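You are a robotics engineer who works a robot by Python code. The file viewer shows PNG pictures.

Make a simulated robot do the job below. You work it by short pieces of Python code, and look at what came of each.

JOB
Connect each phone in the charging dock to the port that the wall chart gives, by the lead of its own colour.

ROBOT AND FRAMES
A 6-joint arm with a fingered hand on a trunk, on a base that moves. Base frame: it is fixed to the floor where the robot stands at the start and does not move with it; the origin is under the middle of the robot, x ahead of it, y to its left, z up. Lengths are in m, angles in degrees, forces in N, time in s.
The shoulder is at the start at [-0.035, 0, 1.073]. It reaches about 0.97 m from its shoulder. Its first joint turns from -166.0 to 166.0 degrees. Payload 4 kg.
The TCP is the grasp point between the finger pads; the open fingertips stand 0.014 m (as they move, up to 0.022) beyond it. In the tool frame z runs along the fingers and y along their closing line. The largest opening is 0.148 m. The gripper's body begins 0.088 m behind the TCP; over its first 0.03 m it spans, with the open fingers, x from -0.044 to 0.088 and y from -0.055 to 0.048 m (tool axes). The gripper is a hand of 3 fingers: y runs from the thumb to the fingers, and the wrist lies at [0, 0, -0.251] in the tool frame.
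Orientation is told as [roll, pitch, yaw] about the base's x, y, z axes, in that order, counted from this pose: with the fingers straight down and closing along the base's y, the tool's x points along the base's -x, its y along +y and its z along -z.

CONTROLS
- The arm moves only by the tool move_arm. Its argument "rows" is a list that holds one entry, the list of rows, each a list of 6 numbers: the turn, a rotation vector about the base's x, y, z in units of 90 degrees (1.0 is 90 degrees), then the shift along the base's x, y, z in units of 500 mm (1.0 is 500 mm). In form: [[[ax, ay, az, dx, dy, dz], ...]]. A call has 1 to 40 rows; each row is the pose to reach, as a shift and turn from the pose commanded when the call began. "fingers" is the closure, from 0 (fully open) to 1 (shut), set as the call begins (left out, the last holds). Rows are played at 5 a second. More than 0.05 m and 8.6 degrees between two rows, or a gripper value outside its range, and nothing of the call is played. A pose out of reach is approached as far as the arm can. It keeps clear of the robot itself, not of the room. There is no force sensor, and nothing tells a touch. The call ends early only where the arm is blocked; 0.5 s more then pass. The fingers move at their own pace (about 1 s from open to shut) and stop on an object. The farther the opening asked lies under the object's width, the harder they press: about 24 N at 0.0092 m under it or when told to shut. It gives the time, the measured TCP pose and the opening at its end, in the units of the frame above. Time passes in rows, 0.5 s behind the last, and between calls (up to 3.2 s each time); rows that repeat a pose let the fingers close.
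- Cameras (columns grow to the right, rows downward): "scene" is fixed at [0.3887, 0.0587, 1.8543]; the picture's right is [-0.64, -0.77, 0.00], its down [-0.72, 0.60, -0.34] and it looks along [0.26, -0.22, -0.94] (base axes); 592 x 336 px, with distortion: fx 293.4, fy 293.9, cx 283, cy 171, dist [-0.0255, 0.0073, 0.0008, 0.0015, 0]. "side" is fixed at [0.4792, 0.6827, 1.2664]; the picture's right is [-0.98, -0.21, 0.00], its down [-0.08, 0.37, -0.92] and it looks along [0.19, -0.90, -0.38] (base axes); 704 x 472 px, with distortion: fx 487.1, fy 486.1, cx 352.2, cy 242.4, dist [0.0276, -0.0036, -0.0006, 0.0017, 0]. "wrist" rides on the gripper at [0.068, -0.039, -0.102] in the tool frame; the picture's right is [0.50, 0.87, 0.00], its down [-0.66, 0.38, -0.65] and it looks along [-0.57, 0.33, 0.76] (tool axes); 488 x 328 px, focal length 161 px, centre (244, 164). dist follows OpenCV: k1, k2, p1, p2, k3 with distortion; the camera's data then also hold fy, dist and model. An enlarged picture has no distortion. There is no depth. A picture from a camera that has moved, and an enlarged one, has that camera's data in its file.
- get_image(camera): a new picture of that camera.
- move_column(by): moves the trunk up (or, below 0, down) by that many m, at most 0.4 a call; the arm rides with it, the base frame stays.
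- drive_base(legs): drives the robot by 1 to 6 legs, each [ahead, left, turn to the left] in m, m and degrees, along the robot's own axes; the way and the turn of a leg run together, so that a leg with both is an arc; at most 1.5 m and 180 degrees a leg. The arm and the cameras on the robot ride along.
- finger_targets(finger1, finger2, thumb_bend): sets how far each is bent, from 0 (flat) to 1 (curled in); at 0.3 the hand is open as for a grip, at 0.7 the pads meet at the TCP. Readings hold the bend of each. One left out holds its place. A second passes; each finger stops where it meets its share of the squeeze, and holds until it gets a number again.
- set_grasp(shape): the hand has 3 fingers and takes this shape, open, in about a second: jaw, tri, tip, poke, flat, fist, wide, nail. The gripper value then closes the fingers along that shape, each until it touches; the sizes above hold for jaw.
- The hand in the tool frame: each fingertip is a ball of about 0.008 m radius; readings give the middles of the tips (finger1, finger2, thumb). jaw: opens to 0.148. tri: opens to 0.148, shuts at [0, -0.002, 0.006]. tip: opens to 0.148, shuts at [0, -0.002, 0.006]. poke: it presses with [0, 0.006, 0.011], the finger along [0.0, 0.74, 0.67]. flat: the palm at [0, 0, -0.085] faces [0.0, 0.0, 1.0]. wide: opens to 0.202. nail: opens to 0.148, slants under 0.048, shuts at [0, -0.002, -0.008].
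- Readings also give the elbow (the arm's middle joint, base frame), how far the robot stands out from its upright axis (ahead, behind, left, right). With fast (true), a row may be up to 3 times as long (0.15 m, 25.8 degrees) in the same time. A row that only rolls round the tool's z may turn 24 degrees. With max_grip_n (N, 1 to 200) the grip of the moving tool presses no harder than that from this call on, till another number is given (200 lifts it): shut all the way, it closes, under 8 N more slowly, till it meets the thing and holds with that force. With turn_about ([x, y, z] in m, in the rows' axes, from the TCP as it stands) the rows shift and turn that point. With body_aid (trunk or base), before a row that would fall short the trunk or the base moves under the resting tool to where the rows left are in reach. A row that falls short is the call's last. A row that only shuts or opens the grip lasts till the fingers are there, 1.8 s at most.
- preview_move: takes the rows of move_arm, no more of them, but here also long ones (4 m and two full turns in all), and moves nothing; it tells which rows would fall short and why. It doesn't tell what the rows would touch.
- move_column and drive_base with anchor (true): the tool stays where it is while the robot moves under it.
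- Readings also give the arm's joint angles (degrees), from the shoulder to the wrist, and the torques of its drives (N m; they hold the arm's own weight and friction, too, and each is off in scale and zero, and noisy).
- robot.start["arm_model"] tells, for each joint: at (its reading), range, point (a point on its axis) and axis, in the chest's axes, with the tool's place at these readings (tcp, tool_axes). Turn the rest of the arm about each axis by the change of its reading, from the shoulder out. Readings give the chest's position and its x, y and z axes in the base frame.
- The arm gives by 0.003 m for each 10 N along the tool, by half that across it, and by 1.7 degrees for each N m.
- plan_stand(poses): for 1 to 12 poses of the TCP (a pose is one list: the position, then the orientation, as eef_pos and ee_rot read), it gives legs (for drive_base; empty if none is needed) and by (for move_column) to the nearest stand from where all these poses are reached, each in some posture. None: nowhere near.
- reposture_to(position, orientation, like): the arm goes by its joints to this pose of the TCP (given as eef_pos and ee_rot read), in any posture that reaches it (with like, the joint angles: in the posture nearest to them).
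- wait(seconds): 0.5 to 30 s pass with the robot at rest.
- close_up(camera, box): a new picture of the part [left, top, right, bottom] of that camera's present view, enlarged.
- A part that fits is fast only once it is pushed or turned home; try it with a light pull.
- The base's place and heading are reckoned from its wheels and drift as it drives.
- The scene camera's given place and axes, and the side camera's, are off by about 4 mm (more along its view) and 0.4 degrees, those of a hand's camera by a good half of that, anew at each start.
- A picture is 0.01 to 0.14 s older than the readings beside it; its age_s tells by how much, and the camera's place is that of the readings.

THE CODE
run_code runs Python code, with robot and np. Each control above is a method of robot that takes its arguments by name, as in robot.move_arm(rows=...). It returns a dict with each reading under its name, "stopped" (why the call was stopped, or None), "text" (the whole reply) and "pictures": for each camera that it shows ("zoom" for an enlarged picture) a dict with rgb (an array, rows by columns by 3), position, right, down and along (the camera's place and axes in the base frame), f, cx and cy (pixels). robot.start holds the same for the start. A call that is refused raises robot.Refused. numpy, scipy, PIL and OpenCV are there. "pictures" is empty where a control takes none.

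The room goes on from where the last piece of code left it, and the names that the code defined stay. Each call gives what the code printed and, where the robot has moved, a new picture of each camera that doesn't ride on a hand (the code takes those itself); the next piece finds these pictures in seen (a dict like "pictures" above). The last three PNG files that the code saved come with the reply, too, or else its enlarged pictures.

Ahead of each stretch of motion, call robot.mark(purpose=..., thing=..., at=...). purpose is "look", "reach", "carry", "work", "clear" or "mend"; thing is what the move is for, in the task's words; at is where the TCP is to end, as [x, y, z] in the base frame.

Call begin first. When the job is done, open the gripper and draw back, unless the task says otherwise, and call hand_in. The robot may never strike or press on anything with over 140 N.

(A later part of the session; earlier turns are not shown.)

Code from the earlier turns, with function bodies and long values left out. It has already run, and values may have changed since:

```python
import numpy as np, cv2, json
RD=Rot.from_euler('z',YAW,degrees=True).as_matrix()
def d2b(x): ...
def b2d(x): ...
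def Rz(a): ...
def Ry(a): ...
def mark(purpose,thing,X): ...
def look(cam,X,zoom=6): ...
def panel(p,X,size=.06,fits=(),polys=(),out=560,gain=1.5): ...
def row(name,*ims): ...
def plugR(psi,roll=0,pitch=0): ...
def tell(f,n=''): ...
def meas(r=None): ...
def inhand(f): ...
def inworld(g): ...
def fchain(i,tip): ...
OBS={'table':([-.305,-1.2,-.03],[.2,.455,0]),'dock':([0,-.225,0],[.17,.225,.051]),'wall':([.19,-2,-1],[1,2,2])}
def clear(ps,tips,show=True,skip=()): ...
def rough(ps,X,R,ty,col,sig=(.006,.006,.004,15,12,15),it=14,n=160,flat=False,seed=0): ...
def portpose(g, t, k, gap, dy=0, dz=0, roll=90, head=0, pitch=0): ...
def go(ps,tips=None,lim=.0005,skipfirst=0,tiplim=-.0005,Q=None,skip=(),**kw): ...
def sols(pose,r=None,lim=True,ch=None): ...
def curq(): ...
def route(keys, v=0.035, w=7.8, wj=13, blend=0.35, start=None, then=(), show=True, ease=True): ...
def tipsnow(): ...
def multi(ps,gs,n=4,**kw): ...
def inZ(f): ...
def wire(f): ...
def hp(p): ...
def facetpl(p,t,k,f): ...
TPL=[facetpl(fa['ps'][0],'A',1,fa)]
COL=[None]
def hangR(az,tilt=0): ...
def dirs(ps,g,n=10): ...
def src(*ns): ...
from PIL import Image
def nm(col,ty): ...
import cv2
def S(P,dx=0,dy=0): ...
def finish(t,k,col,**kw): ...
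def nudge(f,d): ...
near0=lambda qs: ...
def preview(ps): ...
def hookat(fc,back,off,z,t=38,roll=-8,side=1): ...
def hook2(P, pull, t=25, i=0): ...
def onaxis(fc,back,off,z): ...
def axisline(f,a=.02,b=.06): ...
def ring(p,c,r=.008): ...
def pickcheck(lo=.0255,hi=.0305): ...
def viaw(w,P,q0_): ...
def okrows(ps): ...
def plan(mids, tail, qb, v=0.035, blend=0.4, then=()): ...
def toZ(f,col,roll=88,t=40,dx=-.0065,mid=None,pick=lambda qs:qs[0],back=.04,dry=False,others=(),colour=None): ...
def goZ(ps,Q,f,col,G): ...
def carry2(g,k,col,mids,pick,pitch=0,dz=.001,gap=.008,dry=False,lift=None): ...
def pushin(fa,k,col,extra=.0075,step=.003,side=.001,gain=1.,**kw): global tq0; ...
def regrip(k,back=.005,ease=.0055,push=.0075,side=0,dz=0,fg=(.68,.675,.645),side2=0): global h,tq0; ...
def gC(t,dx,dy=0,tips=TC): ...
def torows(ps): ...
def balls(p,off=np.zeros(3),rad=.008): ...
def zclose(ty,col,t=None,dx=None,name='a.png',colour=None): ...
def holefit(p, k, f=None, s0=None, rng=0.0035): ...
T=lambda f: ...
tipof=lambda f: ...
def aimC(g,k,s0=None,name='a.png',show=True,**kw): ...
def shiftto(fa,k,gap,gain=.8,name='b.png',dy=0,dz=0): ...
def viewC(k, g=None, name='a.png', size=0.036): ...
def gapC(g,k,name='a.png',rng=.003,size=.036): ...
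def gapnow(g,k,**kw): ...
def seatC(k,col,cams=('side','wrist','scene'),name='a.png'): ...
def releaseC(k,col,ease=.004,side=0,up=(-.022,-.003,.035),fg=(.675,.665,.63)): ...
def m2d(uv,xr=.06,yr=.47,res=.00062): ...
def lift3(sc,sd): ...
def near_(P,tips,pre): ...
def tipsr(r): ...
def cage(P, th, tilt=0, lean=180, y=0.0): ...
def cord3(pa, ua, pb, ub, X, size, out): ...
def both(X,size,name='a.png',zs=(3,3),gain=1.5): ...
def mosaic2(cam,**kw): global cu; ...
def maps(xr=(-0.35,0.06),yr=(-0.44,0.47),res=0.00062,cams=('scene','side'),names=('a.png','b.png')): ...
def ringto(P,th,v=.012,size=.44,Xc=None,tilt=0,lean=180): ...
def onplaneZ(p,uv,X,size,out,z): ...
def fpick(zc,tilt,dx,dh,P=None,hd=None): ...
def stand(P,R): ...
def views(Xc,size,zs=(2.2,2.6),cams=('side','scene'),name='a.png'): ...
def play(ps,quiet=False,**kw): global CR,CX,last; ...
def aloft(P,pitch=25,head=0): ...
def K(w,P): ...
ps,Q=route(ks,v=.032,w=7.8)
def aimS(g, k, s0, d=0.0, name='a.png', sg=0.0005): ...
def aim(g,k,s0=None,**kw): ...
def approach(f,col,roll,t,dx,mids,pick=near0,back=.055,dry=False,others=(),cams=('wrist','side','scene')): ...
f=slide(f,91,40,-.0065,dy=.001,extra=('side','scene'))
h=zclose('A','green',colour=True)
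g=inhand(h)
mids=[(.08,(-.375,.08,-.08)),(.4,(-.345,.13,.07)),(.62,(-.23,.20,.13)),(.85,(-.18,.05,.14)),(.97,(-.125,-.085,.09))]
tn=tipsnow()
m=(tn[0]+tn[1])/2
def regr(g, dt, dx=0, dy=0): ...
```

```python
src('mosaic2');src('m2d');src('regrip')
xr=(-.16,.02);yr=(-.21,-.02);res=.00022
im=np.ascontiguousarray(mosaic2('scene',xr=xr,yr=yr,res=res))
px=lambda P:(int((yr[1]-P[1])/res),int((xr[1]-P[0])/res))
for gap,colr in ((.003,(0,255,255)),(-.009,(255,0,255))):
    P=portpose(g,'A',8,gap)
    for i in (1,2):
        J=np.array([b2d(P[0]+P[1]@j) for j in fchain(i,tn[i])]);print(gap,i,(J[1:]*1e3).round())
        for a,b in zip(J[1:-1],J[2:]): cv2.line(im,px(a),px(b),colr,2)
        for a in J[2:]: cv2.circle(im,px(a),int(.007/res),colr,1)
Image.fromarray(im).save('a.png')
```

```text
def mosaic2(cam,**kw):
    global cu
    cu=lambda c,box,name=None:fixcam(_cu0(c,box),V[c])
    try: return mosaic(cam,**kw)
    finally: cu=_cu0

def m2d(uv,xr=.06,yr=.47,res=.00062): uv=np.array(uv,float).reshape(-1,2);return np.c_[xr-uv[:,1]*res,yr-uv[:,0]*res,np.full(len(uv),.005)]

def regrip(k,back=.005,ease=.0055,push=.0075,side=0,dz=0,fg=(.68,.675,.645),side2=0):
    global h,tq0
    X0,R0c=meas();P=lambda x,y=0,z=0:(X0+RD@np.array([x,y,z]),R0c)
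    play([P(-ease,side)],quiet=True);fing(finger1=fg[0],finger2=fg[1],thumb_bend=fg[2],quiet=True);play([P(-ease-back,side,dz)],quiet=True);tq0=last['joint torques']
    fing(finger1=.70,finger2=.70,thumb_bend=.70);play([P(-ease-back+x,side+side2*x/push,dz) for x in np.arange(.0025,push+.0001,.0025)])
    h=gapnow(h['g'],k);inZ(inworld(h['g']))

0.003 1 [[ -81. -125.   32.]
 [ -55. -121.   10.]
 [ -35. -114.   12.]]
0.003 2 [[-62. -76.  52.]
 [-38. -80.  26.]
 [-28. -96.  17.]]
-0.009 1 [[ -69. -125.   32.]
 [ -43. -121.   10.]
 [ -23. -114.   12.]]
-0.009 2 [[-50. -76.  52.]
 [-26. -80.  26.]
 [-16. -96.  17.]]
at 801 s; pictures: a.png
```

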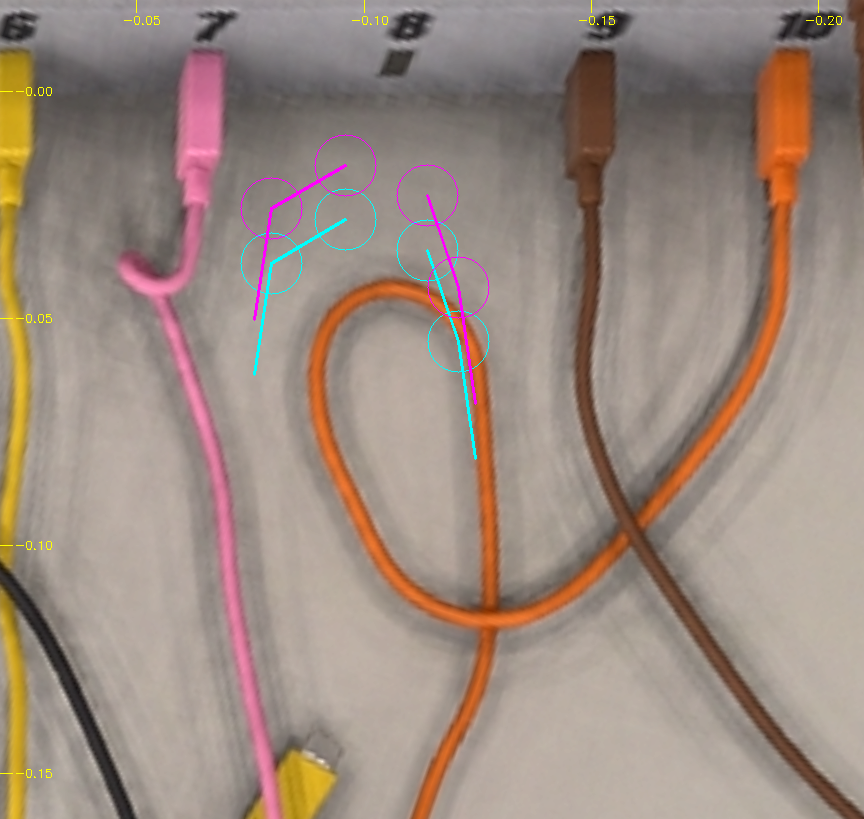

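```python
def downpose(g,x,y,z,az=180,tilt=0):
    # plug pointing down, its tip at (x,y,z); its upper narrow side faces heading az
    Rp_=RD@Rz(az-180)@Ry(-tilt)@RD.T@hangR(180);d=g['d'];P=d2b([x,y,z])-Rp_[:,0]*(d[0]/2+d[3]);R=Rp_@g['R'].T;return P-R@g['X'],R
for az in (165,180,195):
  for tilt in (-10,0,10):
    P=downpose(g,-.028,-.112,.0005,az,tilt);print(az,tilt,S(P),end=' ');clear([P],tn)
P=downpose(g,-.028,-.112,.0005)
for i in range(3): print((np.array([b2d(P[0]+P[1]@j) for j in fchain(i,tn[i])])[1:]*1e3).round().tolist())
```

```text
165 -10 [[32, 57, 84, -121, 3, 36], [32, 57, 84, 59, -3, -144]] table:12.5 f1L1@0 | table:11.9 nail3@0 | dock:-2.1 f2L1@0 | dock:-1.6 f2L2@0 | ph8:3.9 f2L1@0 | ph8:4.4 f2L2@0 | plA7:23.8 f1L1@0 | plA7:24.2 f1L2@0 | coA7:13.9 f1L1@0 | coA7:16.9 f1L2@0 | plA9:8.6 f3L1@0 | plA9:7.8 f3L2@0 | coA9:7.4 f3L1@0 | coA9:7.9 f3L2@0
165 0 [[32, 57, 91, 13, -20, -97]] table:8.3 f1L1@0 | table:8.8 f1L2@0 | dock:6.6 f2L1@0 | dock:7.1 f2L2@0 | ph8:12.5 f2L1@0 | ph8:13.0 f2L2@0 | plA7:25.5 f1L1@0 | plA7:25.4 f1L2@0 | coA7:10.4 f1L1@0 | coA7:15.9 f1L2@0 | plA9:13.5 f3L1@0 | plA9:11.8 f3L2@0 | coA9:7.5 f3L1@0 | coA9:8.0 f3L2@0
165 10 [[31, 59, 96, 10, -37, -93]] table:3.7 f1L1@0 | table:4.2 f1L2@0 | dock:15.5 f2L1@0 | dock:16.0 f2L2@0 | ph8:21.5 f2L1@0 | ph8:22.0 f2L2@0 | plA7:27.0 f1L1@0 | plA7:26.4 f1L2@0 | coA7:9.7 f1L1@0 | coA7:15.2 f1L2@0 | plA9:18.4 f3L1@0 | plA9:16.0 f3L2@0 | coA9:6.9 f3L1@0 | coA9:7.4 f3L2@0
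180 -10 [[36, 57, 84, 103, 9, 157], [36, 57, 84, -77, -9, -23]] table:12.5 f1L1@0 | table:11.9 nail3@0 | dock:1.4 f2L1@0 | dock:1.9 f2L2@0 | ph8:7.6 f2L1@0 | ph8:8.1 f2L2@0 | plA7:28.3 f2L1@0 | plA7:27.1 f2L2@0 | coA7:21.0 f1L1@0 | coA7:22.0 f1L2@0 | plA9:3.9 f3L1@0 | plA9:4.4 f3L2@0 | coA9:6.8 f3L1@0 | coA9:7.3 f3L2@0
180 0 [[37, 57, 91, 151, 22, 109], [37, 57, 91, -29, -22, -71]] table:8.3 f1L1@0 | table:8.8 f1L2@0 | dock:10.4 f2L1@0 | dock:10.9 f2L2@0 | ph8:16.5 f2L1@0 | ph8:17.0 f2L2@0 | plA7:29.7 f2L1@0 | plA7:27.9 f2L2@0 | coA7:20.3 f1L1@0 | coA7:22.0 f1L2@0 | plA9:7.4 f3L1@0 | plA9:7.2 f3L2@0 | coA9:6.0 f3L1@0 | coA9:6.5 f3L2@0
180 10 [[37, 59, 96, -20, -39, -80]] table:3.7 f1L1@0 | table:4.2 f1L2@0 | dock:19.6 f2L1@0 | dock:17.7 nail3@0 | ph8:25.6 f2L1@0 | ph8:25.7 f2L2@0 | plA7:28.4 f2L2@0 | coA7:20.7 f1L1@0 | coA7:22.0 f1L2@0 | plA9:11.5 f3L1@0 | plA9:10.9 f3L2@0 | coA9:4.2 f3L1@0 | coA9:4.7 f3L2@0
195 -10 [[40, 58, 80, 83, 20, 163], [40, 58, 80, -97, -20, -17]] table:12.5 f1L1@0 | table:11.9 nail3@0 | dock:6.0 f2L1@0 | dock:6.5 f2L2@0 | ph8:13.0 f2L1@0 | ph8:13.5 f2L2@0 | plA7:25.5 f2L1@0 | plA7:24.2 f2L2@0 | coA7:27.7 f1L1@0 | coA7:27.5 f2L2@0 | plA9:2.2 f3L1@0 | plA9:2.7 f3L2@0 | coA9:6.9 f3L1@0 | coA9:7.4 f3L2@0 | coC10:23.3 f3L0@0
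195 0 [[41, 59, 86, 117, 28, 127], [41, 59, 86, -63, -28, -53]] table:8.3 f1L1@0 | table:8.8 f1L2@0 | dock:14.7 f2L1@0 | dock:12.9 nail3@0 | ph8:21.0 f2L1@0 | ph8:21.5 f2L2@0 | plA7:28.7 f2L1@0 | plA7:26.6 f2L2@0 | coA7:28.6 f1L1@0 | coA7:29.1 f1L2@0 | plA9:2.4 f3L1@0 | plA9:2.9 f3L2@0 | coA9:5.5 f3L1@0 | coA9:6.0 f3L2@0 | coC10:25.1 f3L0@0
195 10 [[43, 62, 90, 132, 41, 112], [43, 62, 90, -48, -41, -68]] table:3.7 f1L1@0 | table:4.2 f1L2@0 | dock:23.6 f2L1@0 | dock:16.6 nail3@0 | ph8:29.6 f2L1@0 | ph8:28.8 f2L2@0 | plA7:29.2 f2L2@0 | coA7:29.3 f1L1@0 | coA7:29.8 f1L2@0 | plA9:4.7 f3L1@0 | plA9:5.1 f3L2@0 | coA9:3.1 f3L1@0 | coA9:3.6 f3L2@0
[[-82.0, -92.0, 35.0], [-53.0, -98.0, 18.0], [-33.0, -103.0, 22.0]]
[[-42.0, -93.0, 78.0], [-20.0, -96.0, 53.0], [-22.0, -103.0, 33.0]]
[[-62.0, -141.0, 60.0], [-36.0, -137.0, 35.0], [-27.0, -121.0, 26.0]]
at 801 s; pictures: none, as the robot has not moved
```

```python
def corner(g,x,y,z,th=30):
    Rp_=plugR(0,90,-th);d=g['d'];P=d2b([x,y,z])-Rp_@np.array([d[0]/2+d[3],-d[4]/2,0]);R=Rp_@g['R'].T;return P-R@g['X'],R
print((RD.T@plugR(0,90,-30)).round(2))
for th in (25,30,35):
  for y in (-.137,-.098):
    P=corner(g,-.062,y,.0005,th);print(th,y,S(P),end=' ');clear([P],tn)
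P=corner(g,-.062,-.137,.0005)
for i in range(3): print((np.array([b2d(P[0]+P[1]@j) for j in fchain(i,tn[i])])[1:]*1e3).round().tolist())
Ph=corner(g,-.064,-.137,.022,28);qb=near0(sols(Ph));print(qb.round())
mids=[(.06,(-.37,.08,-.08)),(.5,(-.335,.13,.07)),(.7,(-.23,.19,.13)),(.9,(-.18,.04,.14)),(1,(-.13,-.11,.10))]
ps,Q=plan(mids,[Ph],qb,v=.04);dirs(ps,g,8);clear(ps,tn)
```

```text
[[ 0.87  0.5   0.  ]
 [ 0.    0.   -1.  ]
 [-0.5   0.87  0.  ]]
25 -0.137 [[40, 57, 77, 26, 27, 49], [40, 57, 77, -154, -27, -131]] table:11.1 f2L1@0 | table:1.9 nail3@0 | coA10:28.6 f1L1@0 | coA10:29.1 f1L2@0 | coA9:7.0 f1L1@0 | coA9:5.7 f1L2@0 | coC10:23.7 f1L0@0
25 -0.098 [[37, 55, 81, 25, 24, 53], [37, 55, 81, -155, -24, -127]] table:11.1 f2L1@0 | table:1.9 nail3@0 | coA7:21.2 f3L1@0 | coA7:21.6 f3L2@0 | coA9:25.9 f1L1@0 | coA9:26.4 f1L2@0
30 -0.137 [[40, 59, 71, 17, 35, 58]] table:15.2 f2L1@0 | table:3.8 nail3@0 | coA10:28.2 f1L1@0 | coA10:28.7 f1L2@0 | coA9:6.1 f1L1@0 | coA9:4.0 f1L2@0 | coC10:20.3 f1L0@0
30 -0.098 [[36, 57, 74, 17, 33, 62]] table:15.2 f2L1@0 | table:3.8 nail3@0 | coA7:19.4 f3L1@0 | coA7:19.9 f3L2@0 | coA9:25.5 f1L1@0 | coA9:26.0 f1L2@0
35 -0.137 [[39, 61, 64, 12, 44, 64]] table:19.1 f2L1@0 | table:5.8 nail3@0 | ph8:19.2 cam@0 | coA10:28.0 f1L1@0 | coA10:28.5 f1L2@0 | plA9:27.2 f1L1@0 | plA9:27.7 f1L2@0 | coA9:5.5 f1L1@0 | coA9:2.5 f1L2@0 | coC10:18.2 f1L0@0
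35 -0.098 [[36, 60, 67, 12, 42, 67]] table:19.1 f2L1@0 | table:5.8 nail3@0 | ph7:19.2 cam@0 | coA7:17.7 f3L1@0 | coA7:18.2 f3L2@0 | coA9:25.2 f1L1@0 | coA9:25.7 f1L2@0
[[-62.0, -157.0, 70.0], [-62.0, -151.0, 37.0], [-75.0, -146.0, 21.0]]
[[-119.0, -156.0, 57.0], [-108.0, -153.0, 25.0], [-90.0, -146.0, 16.0]]
[[-93.0, -108.0, 65.0], [-85.0, -112.0, 30.0], [-82.0, -128.0, 17.0]]
[40. 55. 75. 20. 33. 56.]
rows 29 variant 0 7.8 from [ 28. -72. -75.] to [20. 33. 56.] twist (167, 175) q3 142.0
[[[0, 0, -10], [-10, 3, 0]], [[-1, 2, -10], [-9, 4, 2]], [[0, 5, -9], [-7, 6, 3]], [[2, 6, -7], [-5, 7, 5]], [[3, 7, -6], [-3, 7, 7]], [[5, 7, -4], [-1, 6, 8]], [[7, 6, -4], [2, 4, 9]], [[8, 3, -4], [4, 3, 9]], [[9, 1, -5], [5, 1, 9]], [[9, 0, -5], [5, 0, 9]]]
table:21.6 f2L1@6 | table:22.1 f2L2@6 | coA9:27.7 f1L1@28 | coA9:20.4 f1L2@28 | coC10:22.1 f1L0@28
at 801 s; pictures: scene, side
```

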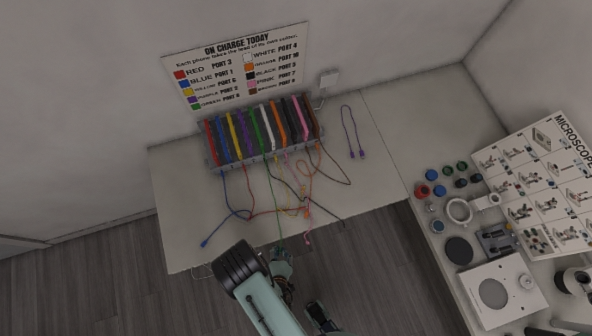

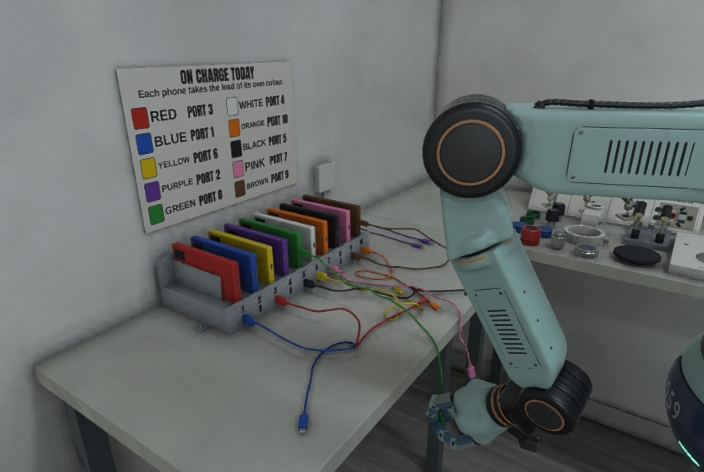

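```python
mark('carry',nm('green','A'),Ph[0]);go(ps,Q=Q)
w=inworld(g);p=look('wrist',w['X'],4.0);COL[0]='green'
h=multi([p],[w,rough([p],w['X'],w['R'],'A','green',(.002,.002,.002,6,6,8))],n=3,spread=(.0006,4),sig=(.0015,.0015,.0007,.15,.15,.15));print(h['inl']);inZ(h);tell(h)
Xc=d2b([-.07,-.12,.012]);q=look('side',Xc,6)
row('a.png',panel(p,h['X'],.07,[h],out=600,gain=1.9),panel(q,Xc,.11,[],wire(h),out=600,gain=1.7))
views([-.16,-.02,.02],.4,zs=(2,2.2),name='b.png')
```

```text
table:21.6 f2L1@6 | table:22.1 f2L2@6 | coA9:27.7 f1L1@28 | coA9:20.4 f1L2@28 | coC10:22.1 f1L0@28
t 807.1  D [ -86.1 -138.    45.2] read-cmd [-0.9 -0.1 -0.9] bend [0.69, 0.69, 0.7] tips [[7.1, 7.3, 7.7], [-6.5, 7.2, 7.1], [-0.1, -11.0, 8.3]] F [ 2.  -1.3 -2.4]
0.6857142857142857
balls f1,f2,th in plug [[-0.1, 4.3, 8.8], [-11.0, -3.9, 8.7], [-5.4, -0.6, -9.5]] wrist dir [-0.63  0.77  0.01]
 pos mm [ -79.  -136.    35.7] head,pitch,roll [  2.1 -24.1  91.5] sd [0.18 0.64 0.19 0.56 0.36 1.2 ] inl 0.69/70
at 807 s; pictures: scene, side, a.png, b.png
```

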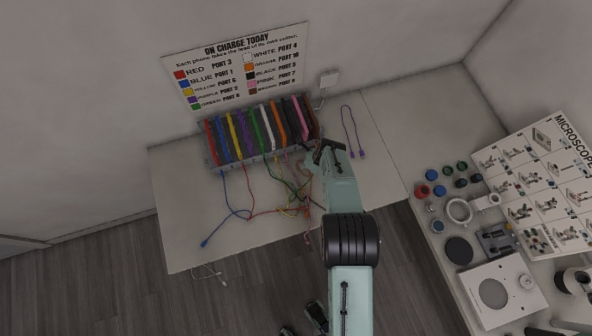

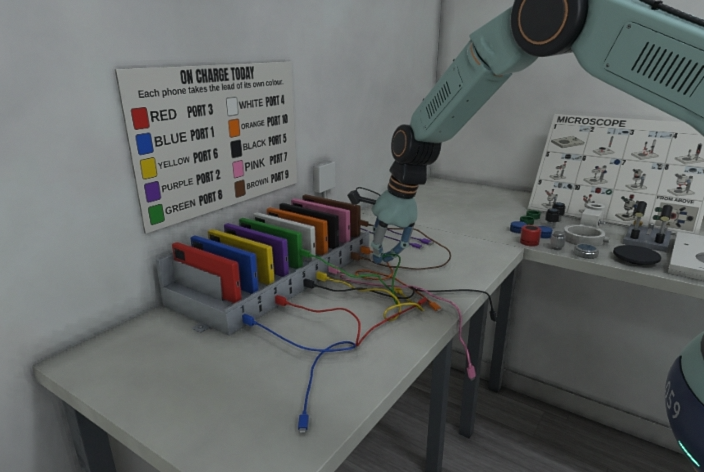

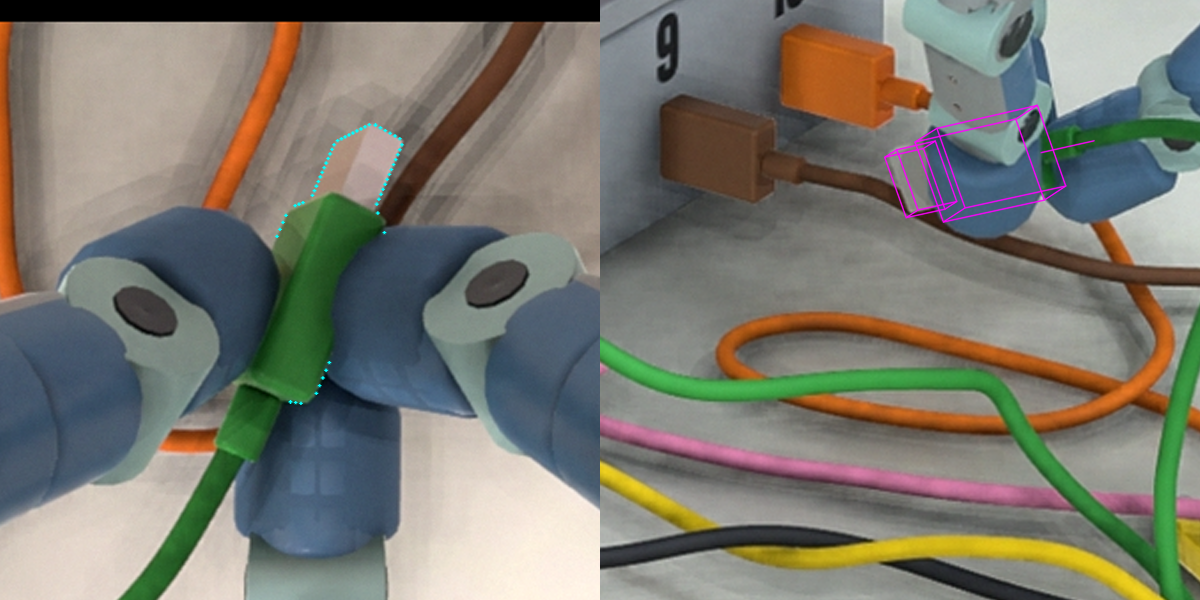

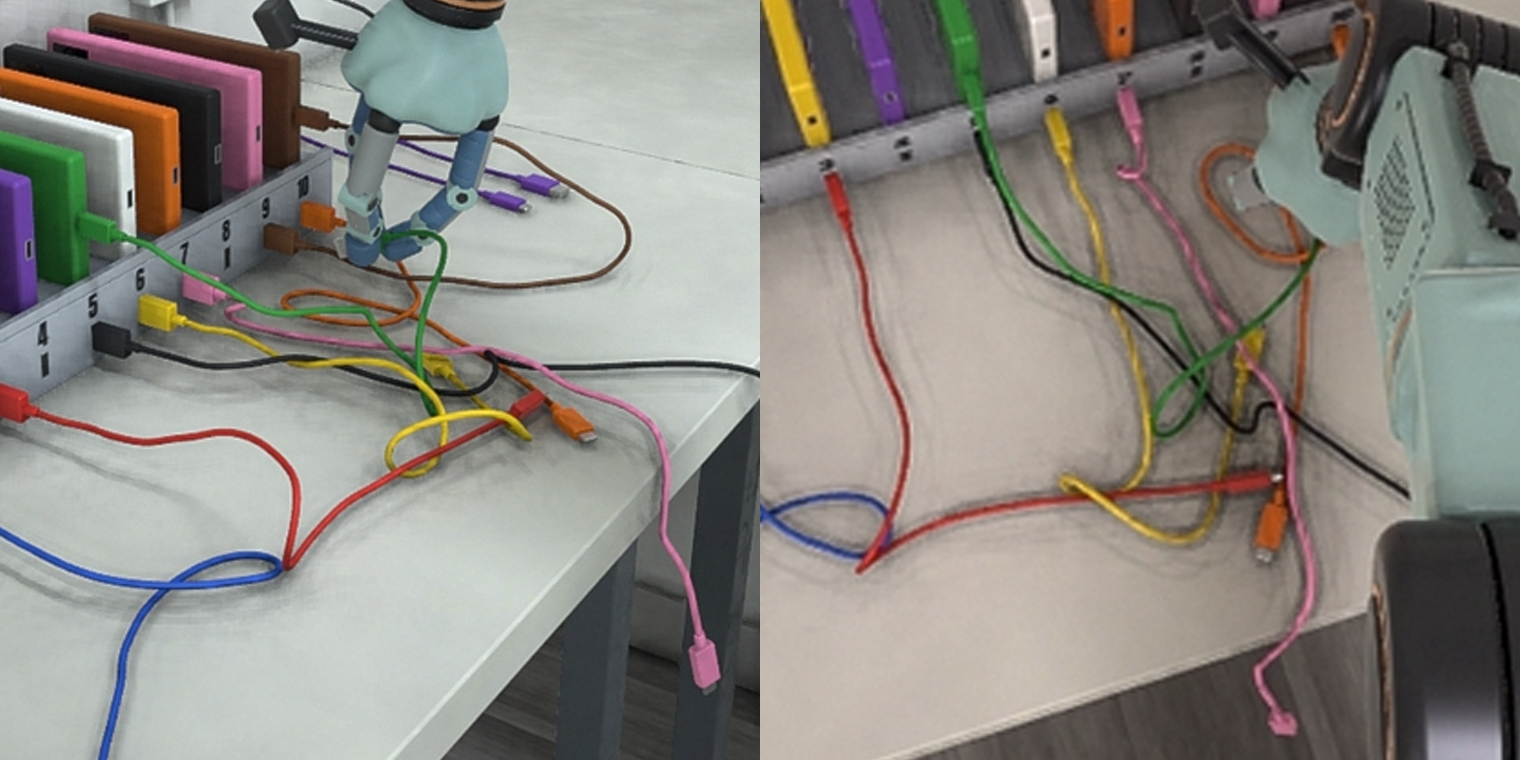

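```python
g=inhand(h);tn=tipsnow()
for gap in (.003,-.009): P=portpose(g,'A',8,gap);print(gap,end=' ');clear([P],tn)
ks=[corner(g,-.062,-.137,.0007,27),corner(g,-.063,-.100,.0007,27)]
ps,Q=route(ks,v=.009,w=4,blend=.12,show=False);print(len(ps),[ (b2d(p[0])*1e3).round().tolist() for p in ps]);assert okrows(ps)
mark('work','orange lead',ks[-1][0]);go(ps,Q=Q,lim=-.001,tiplim=-.001)
w=inworld(g);Xc=d2b([-.07,-.11,.012]);q=look('side',Xc,6);p=look('wrist',Xc,2.5)
row('a.png',panel(p,Xc,.12,[],out=600,gain=1.9),panel(q,Xc,.11,[],wire(w),out=600,gain=1.7),panel(look('scene',Xc,5),Xc,.15,out=600,gain=1.7))
```

```text
0.003 table:3.9 f2L1@0 | table:4.4 f2L2@0 | dock:9.4 f1L1@0 | dock:9.9 f1L2@0 | ph8:17.1 f1L1@0 | ph8:17.6 f1L2@0 | plA7:8.8 f3L1@0 | plA7:9.3 f3L2@0 | coA7:4.7 f3L1@0 | coA7:5.2 f3L2@0 | plA9:18.3 f1L1@0 | plA9:18.0 f1L2@0 | coA9:13.8 f2L1@0 | coA9:14.9 f2L2@0
-0.009 table:3.9 f2L1@0 | table:4.4 f2L2@0 | dock:-2.6 f1L1@0 | dock:-2.1 f1L2@0 | ph8:6.4 f1L1@0 | ph8:6.9 f1L2@0 | plA7:2.5 f3L1@0 | plA7:3.0 f3L2@0 | coA7:4.7 f3L1@0 | coA7:5.2 f3L2@0 | plA9:18.3 f1L1@0 | plA9:18.0 f1L2@0 | coA9:13.3 f2L1@0 | coA9:14.9 f2L2@0
9 [[-86.0, -138.0, 43.0], [-85.0, -138.0, 38.0], [-85.0, -138.0, 29.0], [-84.0, -134.0, 25.0], [-85.0, -126.0, 25.0], [-85.0, -118.0, 25.0], [-85.0, -109.0, 25.0], [-85.0, -104.0, 25.0], [-85.0, -102.0, 25.0]]
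table:16.0 f2L1@8 | table:4.1 nail3@8 | ph8:29.5 cam@3 | coA10:29.3 f1L1@2 | coA10:29.8 f1L2@2 | coA7:20.9 f3L1@8 | coA7:21.4 f3L2@8 | coA9:5.0 f1L1@3 | coA9:3.9 f1L2@3 | coC10:23.2 f1L0@2
t 809.3  D [ -85.2 -101.6   25.3] read-cmd [-0.9  1.6  0.2] bend [0.69, 0.69, 0.7] tips [[7.1, 7.3, 7.7], [-6.5, 7.2, 7.1], [-0.1, -11.0, 8.3]] F [ 2.4 -1.  -2. ]
at 809 s; pictures: scene, side, a.png
```

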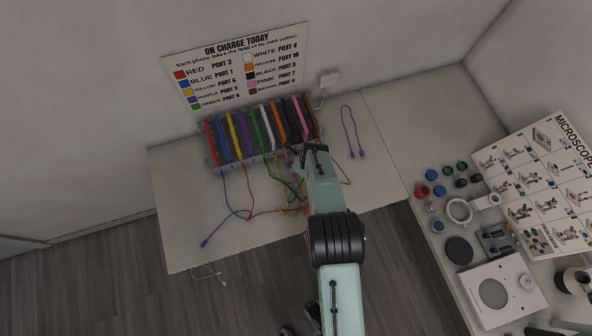

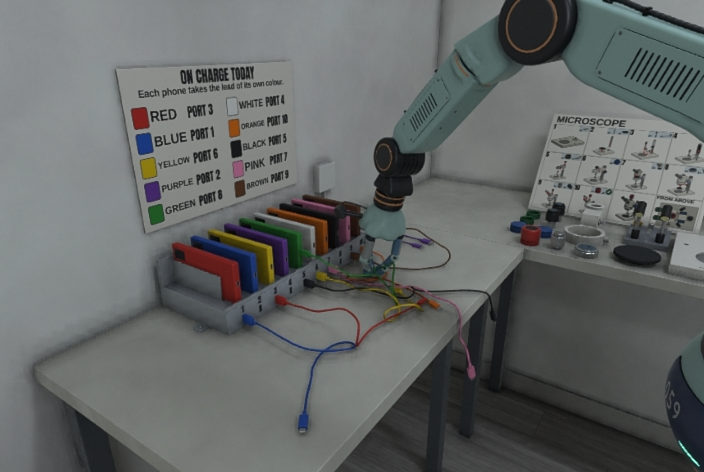

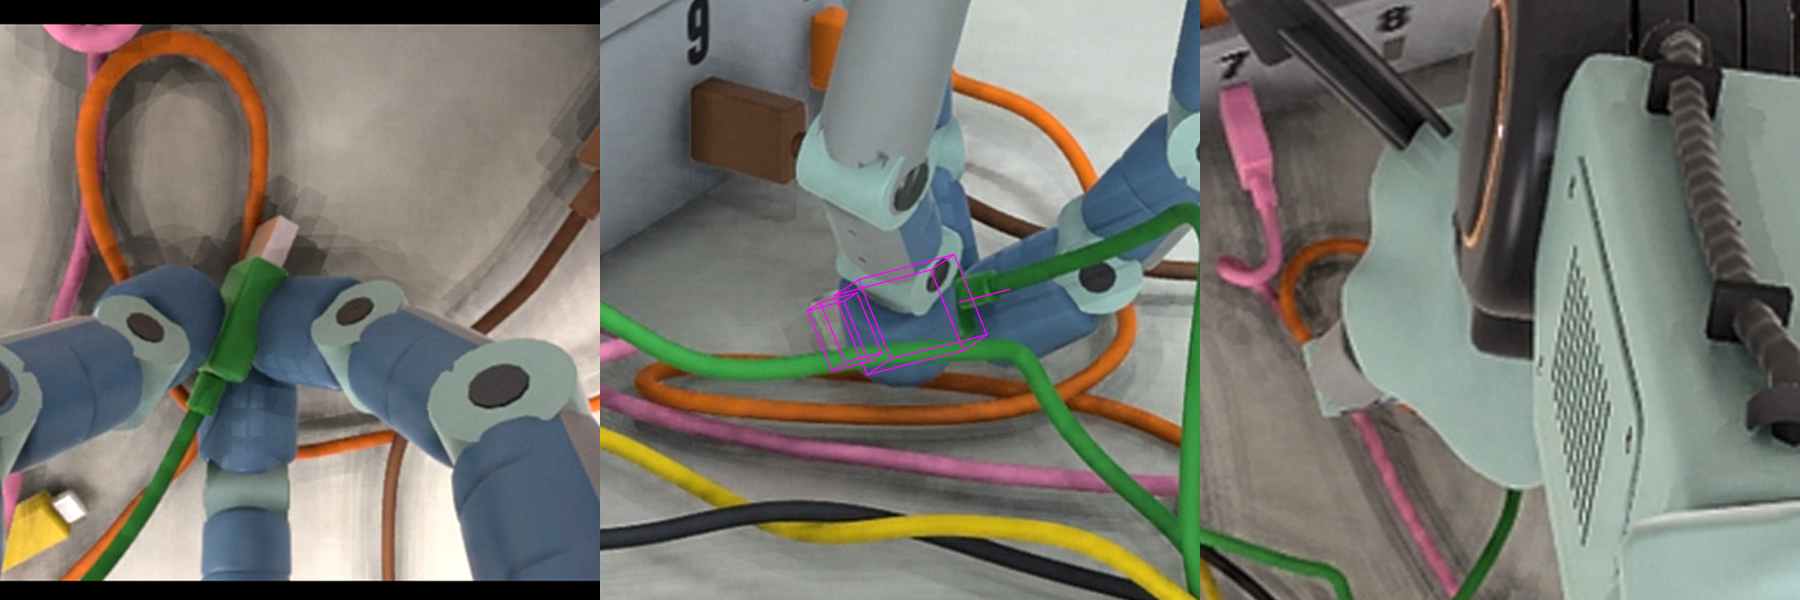

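```python
Pin=portpose(g,'A',8,.007,dz=.001,pitch=2)
ps,Q=route([corner(g,-.045,-.106,.009,18),Pin],v=.012,w=6,blend=.2);assert okrows(ps)
mark('carry',nm('green','A'),Pin[0]);go(ps,Q=Q,lim=-.001,tiplim=-.001);COL[0]='green'
fa=aim(inworld(g),8);inZ(inworld(fa['g']));TPL[0]=facetpl(fa['ps'][0],'A',8,fa)
```

```text
rows 11 keys [[13, 33, 67], [26, 21, 53], [-52, -17, 132]] later []
table:3.1 f2L1@10 | table:3.6 f2L2@10 | dock:14.3 f1L1@10 | dock:14.8 f1L2@10 | ph8:21.7 f1L1@10 | ph8:22.2 f1L2@10 | plA7:12.2 f3L1@10 | plA7:12.7 f3L2@10 | coA7:3.8 f3L1@7 | coA7:4.3 f3L2@7 | plA9:18.6 f1L1@10 | plA9:18.3 f1L2@10 | coA9:14.4 f2L1@9 | coA9:14.9 f2L2@9
t 812.0  D [ -38.2 -106.7   23.7] read-cmd [-2.   0.6 -0.6] bend [0.69, 0.69, 0.7] tips [[7.1, 7.3, 7.7], [-6.5, 7.2, 7.1], [-0.2, -10.3, 8.4]] F [ 2.3 -0.3 -0.9]
  wrist-only inl 0.81, along ray -1.2 score 3.9 (median 2.3)
 pos mm [ -29.1 -104.1   18.9] head,pitch,roll [-0.4  1.5 90.2] sd [0.14 0.33 0.1  0.39 0.18 0.41] inl 0.77/108
tip-port [-8.6   0.88  1.45] shift [-1.2  0.7 -0.7] rim 0.23/72
balls f1,f2,th in plug [[0.4, 2.9, 9.1], [-10.5, -5.3, 9.1], [-5.1, -2.2, -8.4]] wrist dir [-0.64  0.77  0.01]
at 812 s; pictures: scene, side, a.png
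```

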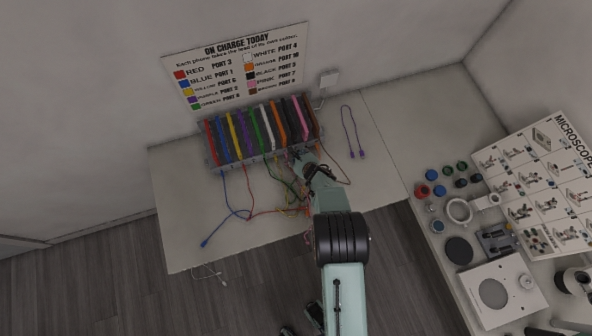

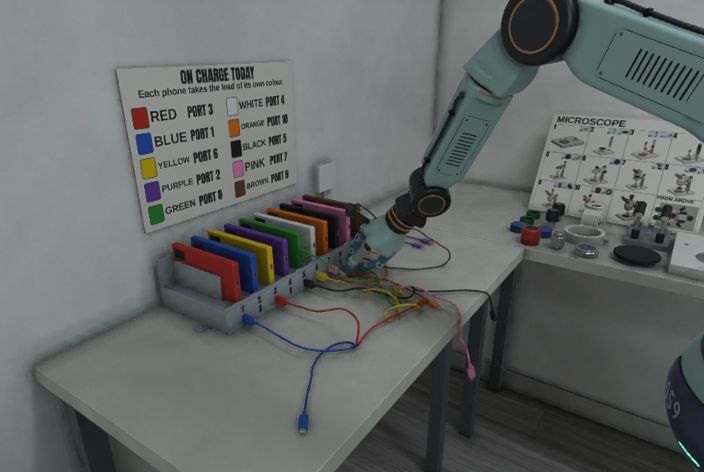

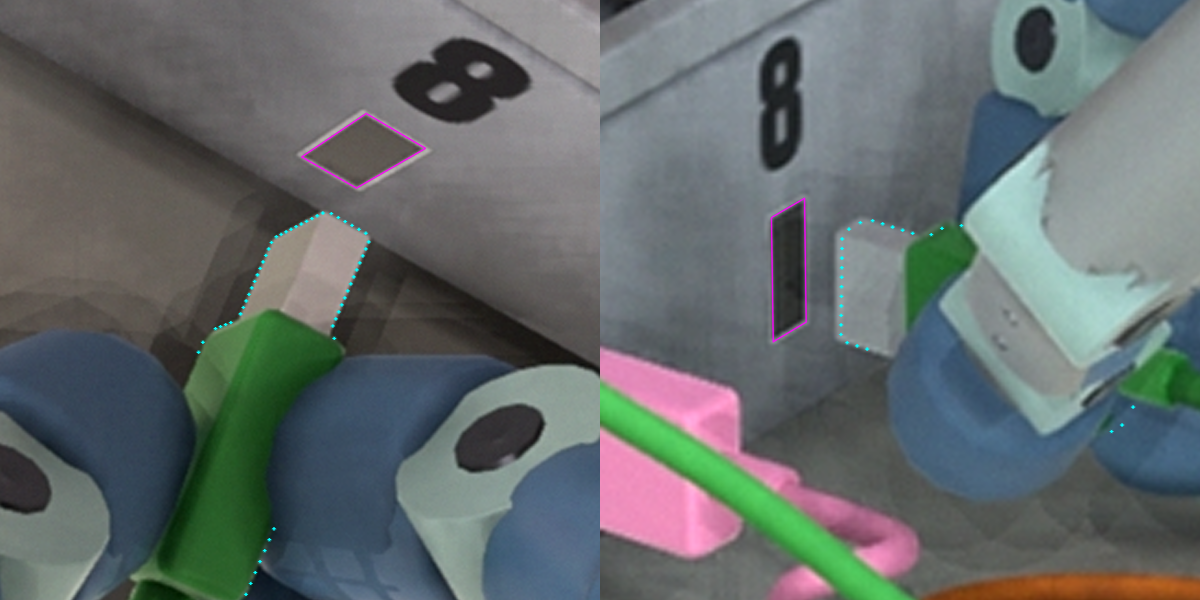

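```python
fa=shiftto(fa,8,.003,gain=.8,name='a.png');TPL[0]=facetpl(fa['ps'][0],'A',8,fa);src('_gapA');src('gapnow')
```

```text
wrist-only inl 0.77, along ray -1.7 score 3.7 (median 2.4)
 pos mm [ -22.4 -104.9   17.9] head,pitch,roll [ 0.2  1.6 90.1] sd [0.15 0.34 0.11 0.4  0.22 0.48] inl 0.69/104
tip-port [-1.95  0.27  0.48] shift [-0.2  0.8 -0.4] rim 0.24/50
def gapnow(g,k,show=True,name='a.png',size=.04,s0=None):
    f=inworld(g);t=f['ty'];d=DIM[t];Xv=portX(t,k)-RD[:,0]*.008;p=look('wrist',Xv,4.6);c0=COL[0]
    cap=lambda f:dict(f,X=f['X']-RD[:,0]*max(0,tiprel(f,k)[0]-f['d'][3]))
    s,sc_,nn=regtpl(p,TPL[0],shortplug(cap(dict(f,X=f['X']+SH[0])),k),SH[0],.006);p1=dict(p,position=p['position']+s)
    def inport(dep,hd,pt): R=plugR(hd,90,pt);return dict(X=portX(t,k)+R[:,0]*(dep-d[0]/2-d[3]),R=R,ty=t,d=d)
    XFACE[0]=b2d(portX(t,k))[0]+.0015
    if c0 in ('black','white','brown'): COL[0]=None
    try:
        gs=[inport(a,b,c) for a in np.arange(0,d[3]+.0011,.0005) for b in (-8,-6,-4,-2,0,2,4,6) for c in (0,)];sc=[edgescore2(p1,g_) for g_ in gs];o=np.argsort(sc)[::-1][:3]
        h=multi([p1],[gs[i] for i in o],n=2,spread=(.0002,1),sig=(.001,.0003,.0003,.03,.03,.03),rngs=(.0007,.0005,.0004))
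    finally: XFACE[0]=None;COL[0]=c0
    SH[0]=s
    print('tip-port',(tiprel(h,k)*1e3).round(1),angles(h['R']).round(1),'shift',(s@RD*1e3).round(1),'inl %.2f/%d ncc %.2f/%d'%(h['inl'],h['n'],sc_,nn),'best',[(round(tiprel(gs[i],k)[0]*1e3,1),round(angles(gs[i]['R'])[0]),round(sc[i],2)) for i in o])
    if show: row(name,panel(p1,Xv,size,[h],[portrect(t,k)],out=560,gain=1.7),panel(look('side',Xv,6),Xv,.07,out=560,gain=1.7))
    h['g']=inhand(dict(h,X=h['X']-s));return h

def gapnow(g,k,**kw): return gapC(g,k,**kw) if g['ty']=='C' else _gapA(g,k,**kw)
at 813 s; pictures: scene, side, a.png
```

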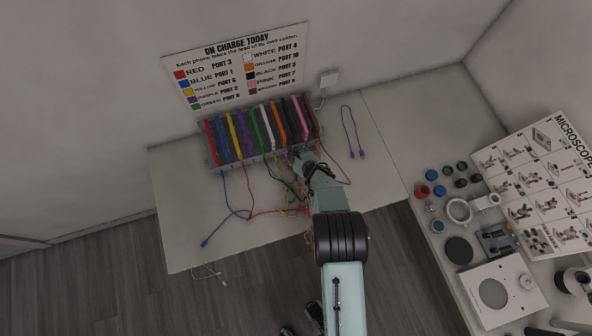

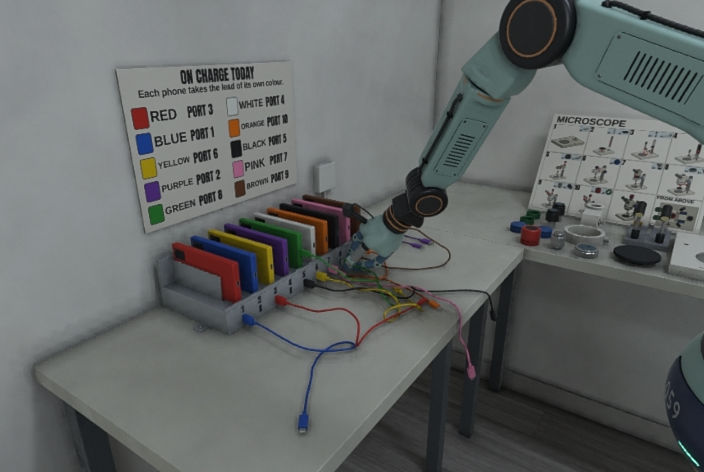

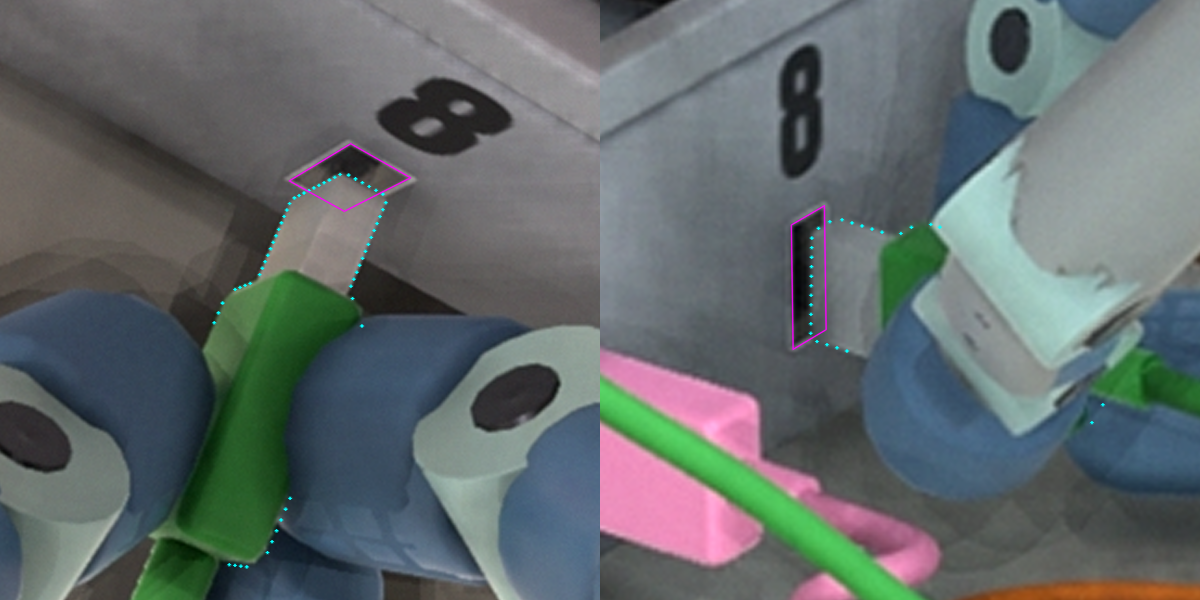

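```python
h=pushin(fa,8,'green',extra=.006,side=.003,gain=.65,step=.0025)
```

```text
t 814.5  D [ -15.6 -110.6   22.2] read-cmd [-4.9  1.8 -1.1] bend [0.7, 0.69, 0.69] tips [[5.9, 5.0, 5.5], [-8.3, 3.9, 5.6], [0.1, -14.1, 8.3]] F [-10.3   1.7   1.1]
tip-port [ 9.2 -0.3  0.2] [-3.2  0.7 89.6] shift [-4.3  1.5 -0.5] inl 0.47/34 ncc 0.98/4068 best [(np.float64(9.0), -6, 2.53), (np.float64(9.0), -4, 2.51), (np.float64(8.5), -6, 2.51)]
balls f1,f2,th in plug [[0.1, 3.4, 9.8], [-10.7, -5.9, 9.2], [-3.7, -2.2, -9.2]] wrist dir [-0.65  0.76  0.05]
at 814 s; pictures: scene, side, a.png
```

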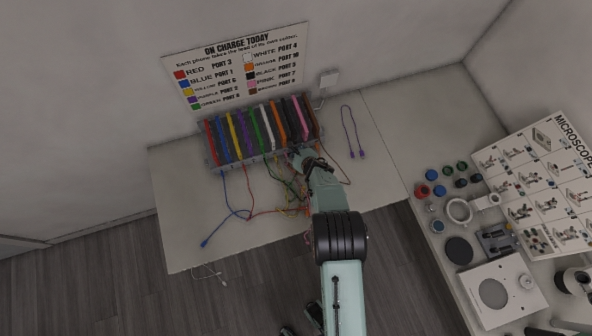

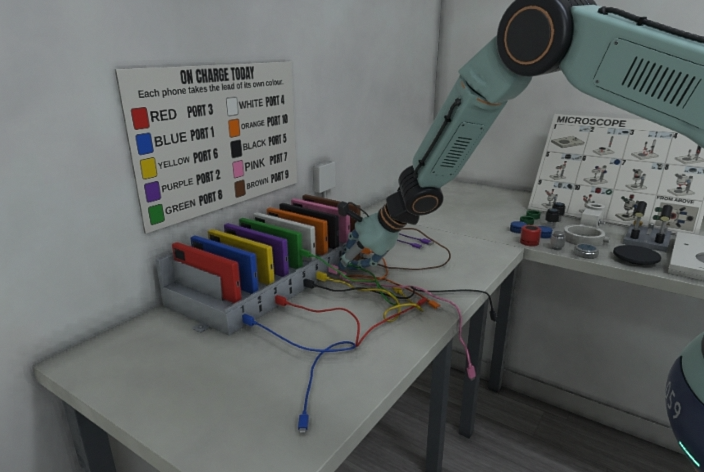

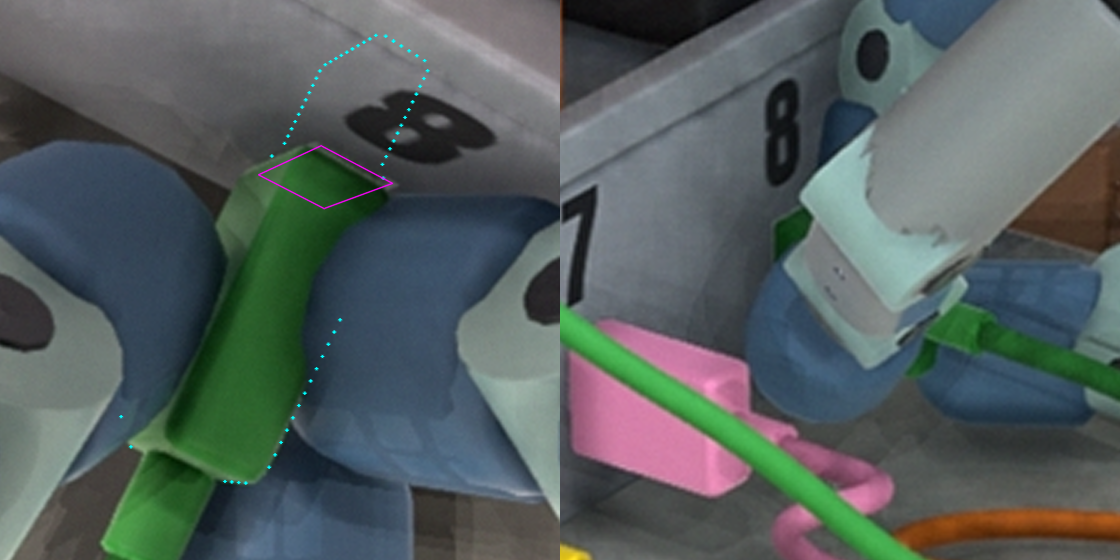

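```python
X0,R0c=meas();play([(X0+RD@np.array([.0015,-.001,0]),R0c)]);h=gapnow(h['g'],8,name='b.png')
```

```text
t 814.9  D [ -14.1 -111.6   22.2] read-cmd [-5.2  2.2 -0.6] bend [0.7, 0.69, 0.69] tips [[5.7, 4.1, 6.0], [-8.3, 3.9, 5.6], [0.1, -14.1, 8.3]] F [-13.2   3.2   2. ]
tip-port [ 9.3 -0.1  0.2] [-1.8  0.8 89.5] shift [-5.5  1.8 -1. ] inl 0.58/36 ncc 0.99/3479 best [(np.float64(9.0), -4, 2.46), (np.float64(9.0), -2, 2.42), (np.float64(9.0), -6, 2.33)]
at 815 s; pictures: scene, side, b.png
```

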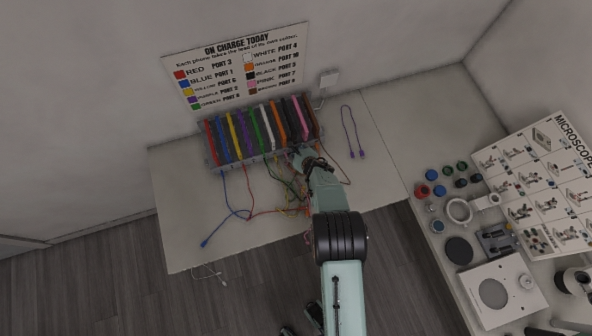

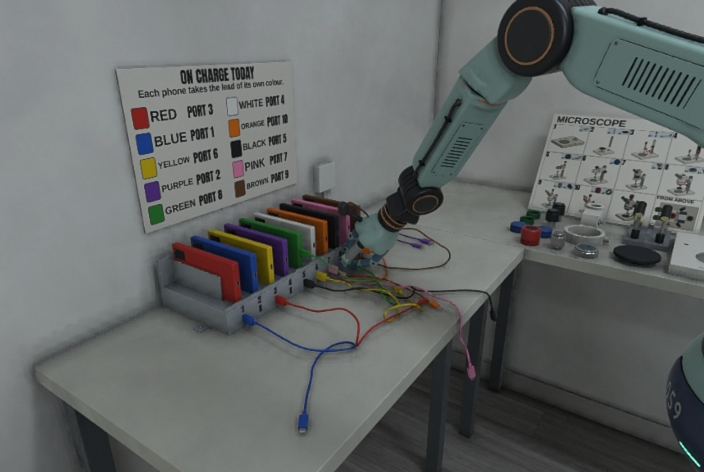

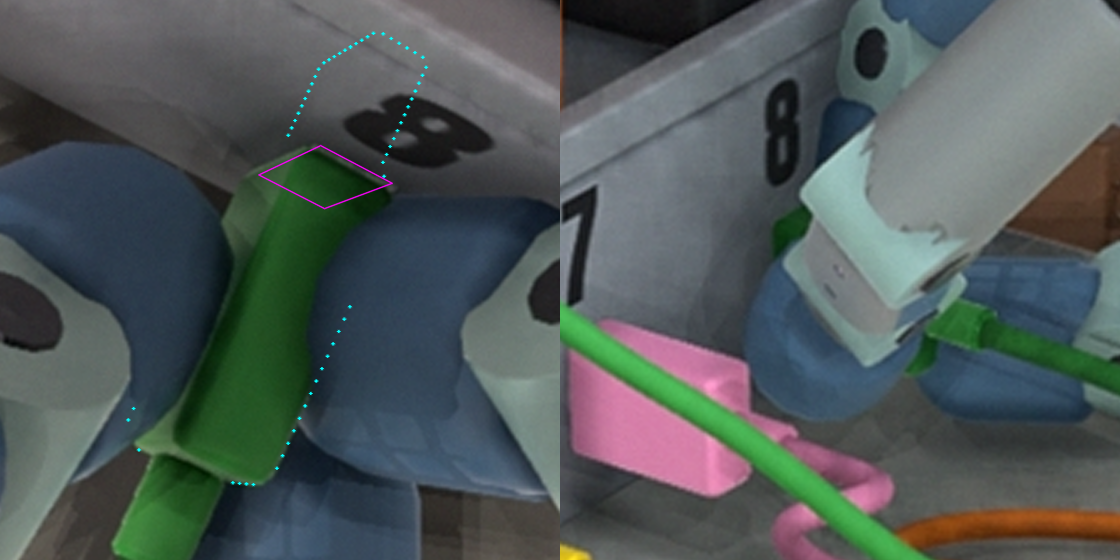

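```python
fs=finish('A',8,'green',ease=.006,fg=(.668,.66,.67))
```

```text
dock:-3.2 f1L1@0 | dock:-2.7 f1L2@0 | ph9:8.4 f1L1@0 | ph9:8.9 f1L2@0 | plA7:2.2 f3L1@0 | plA7:2.7 f3L2@0 | coA7:4.5 f3L1@0 | coA7:5.0 f3L2@0 | plA9:14.2 f1L1@0 | plA9:12.8 f1L2@0 | coA9:5.7 f2L1@1 | coA9:6.5 f2L2@1
  shift [-0.9  0.  -0.5] ncc 0.98/6040
seat A 8 depth 9.2 of 9.0 [0.4 0.1] [ 3.7 -0.7 89.8] inl 0.81/97 [[-0.0, -0.0, -0.0]]
at 818 s; pictures: scene, side, c.png, a.png, b.png
```

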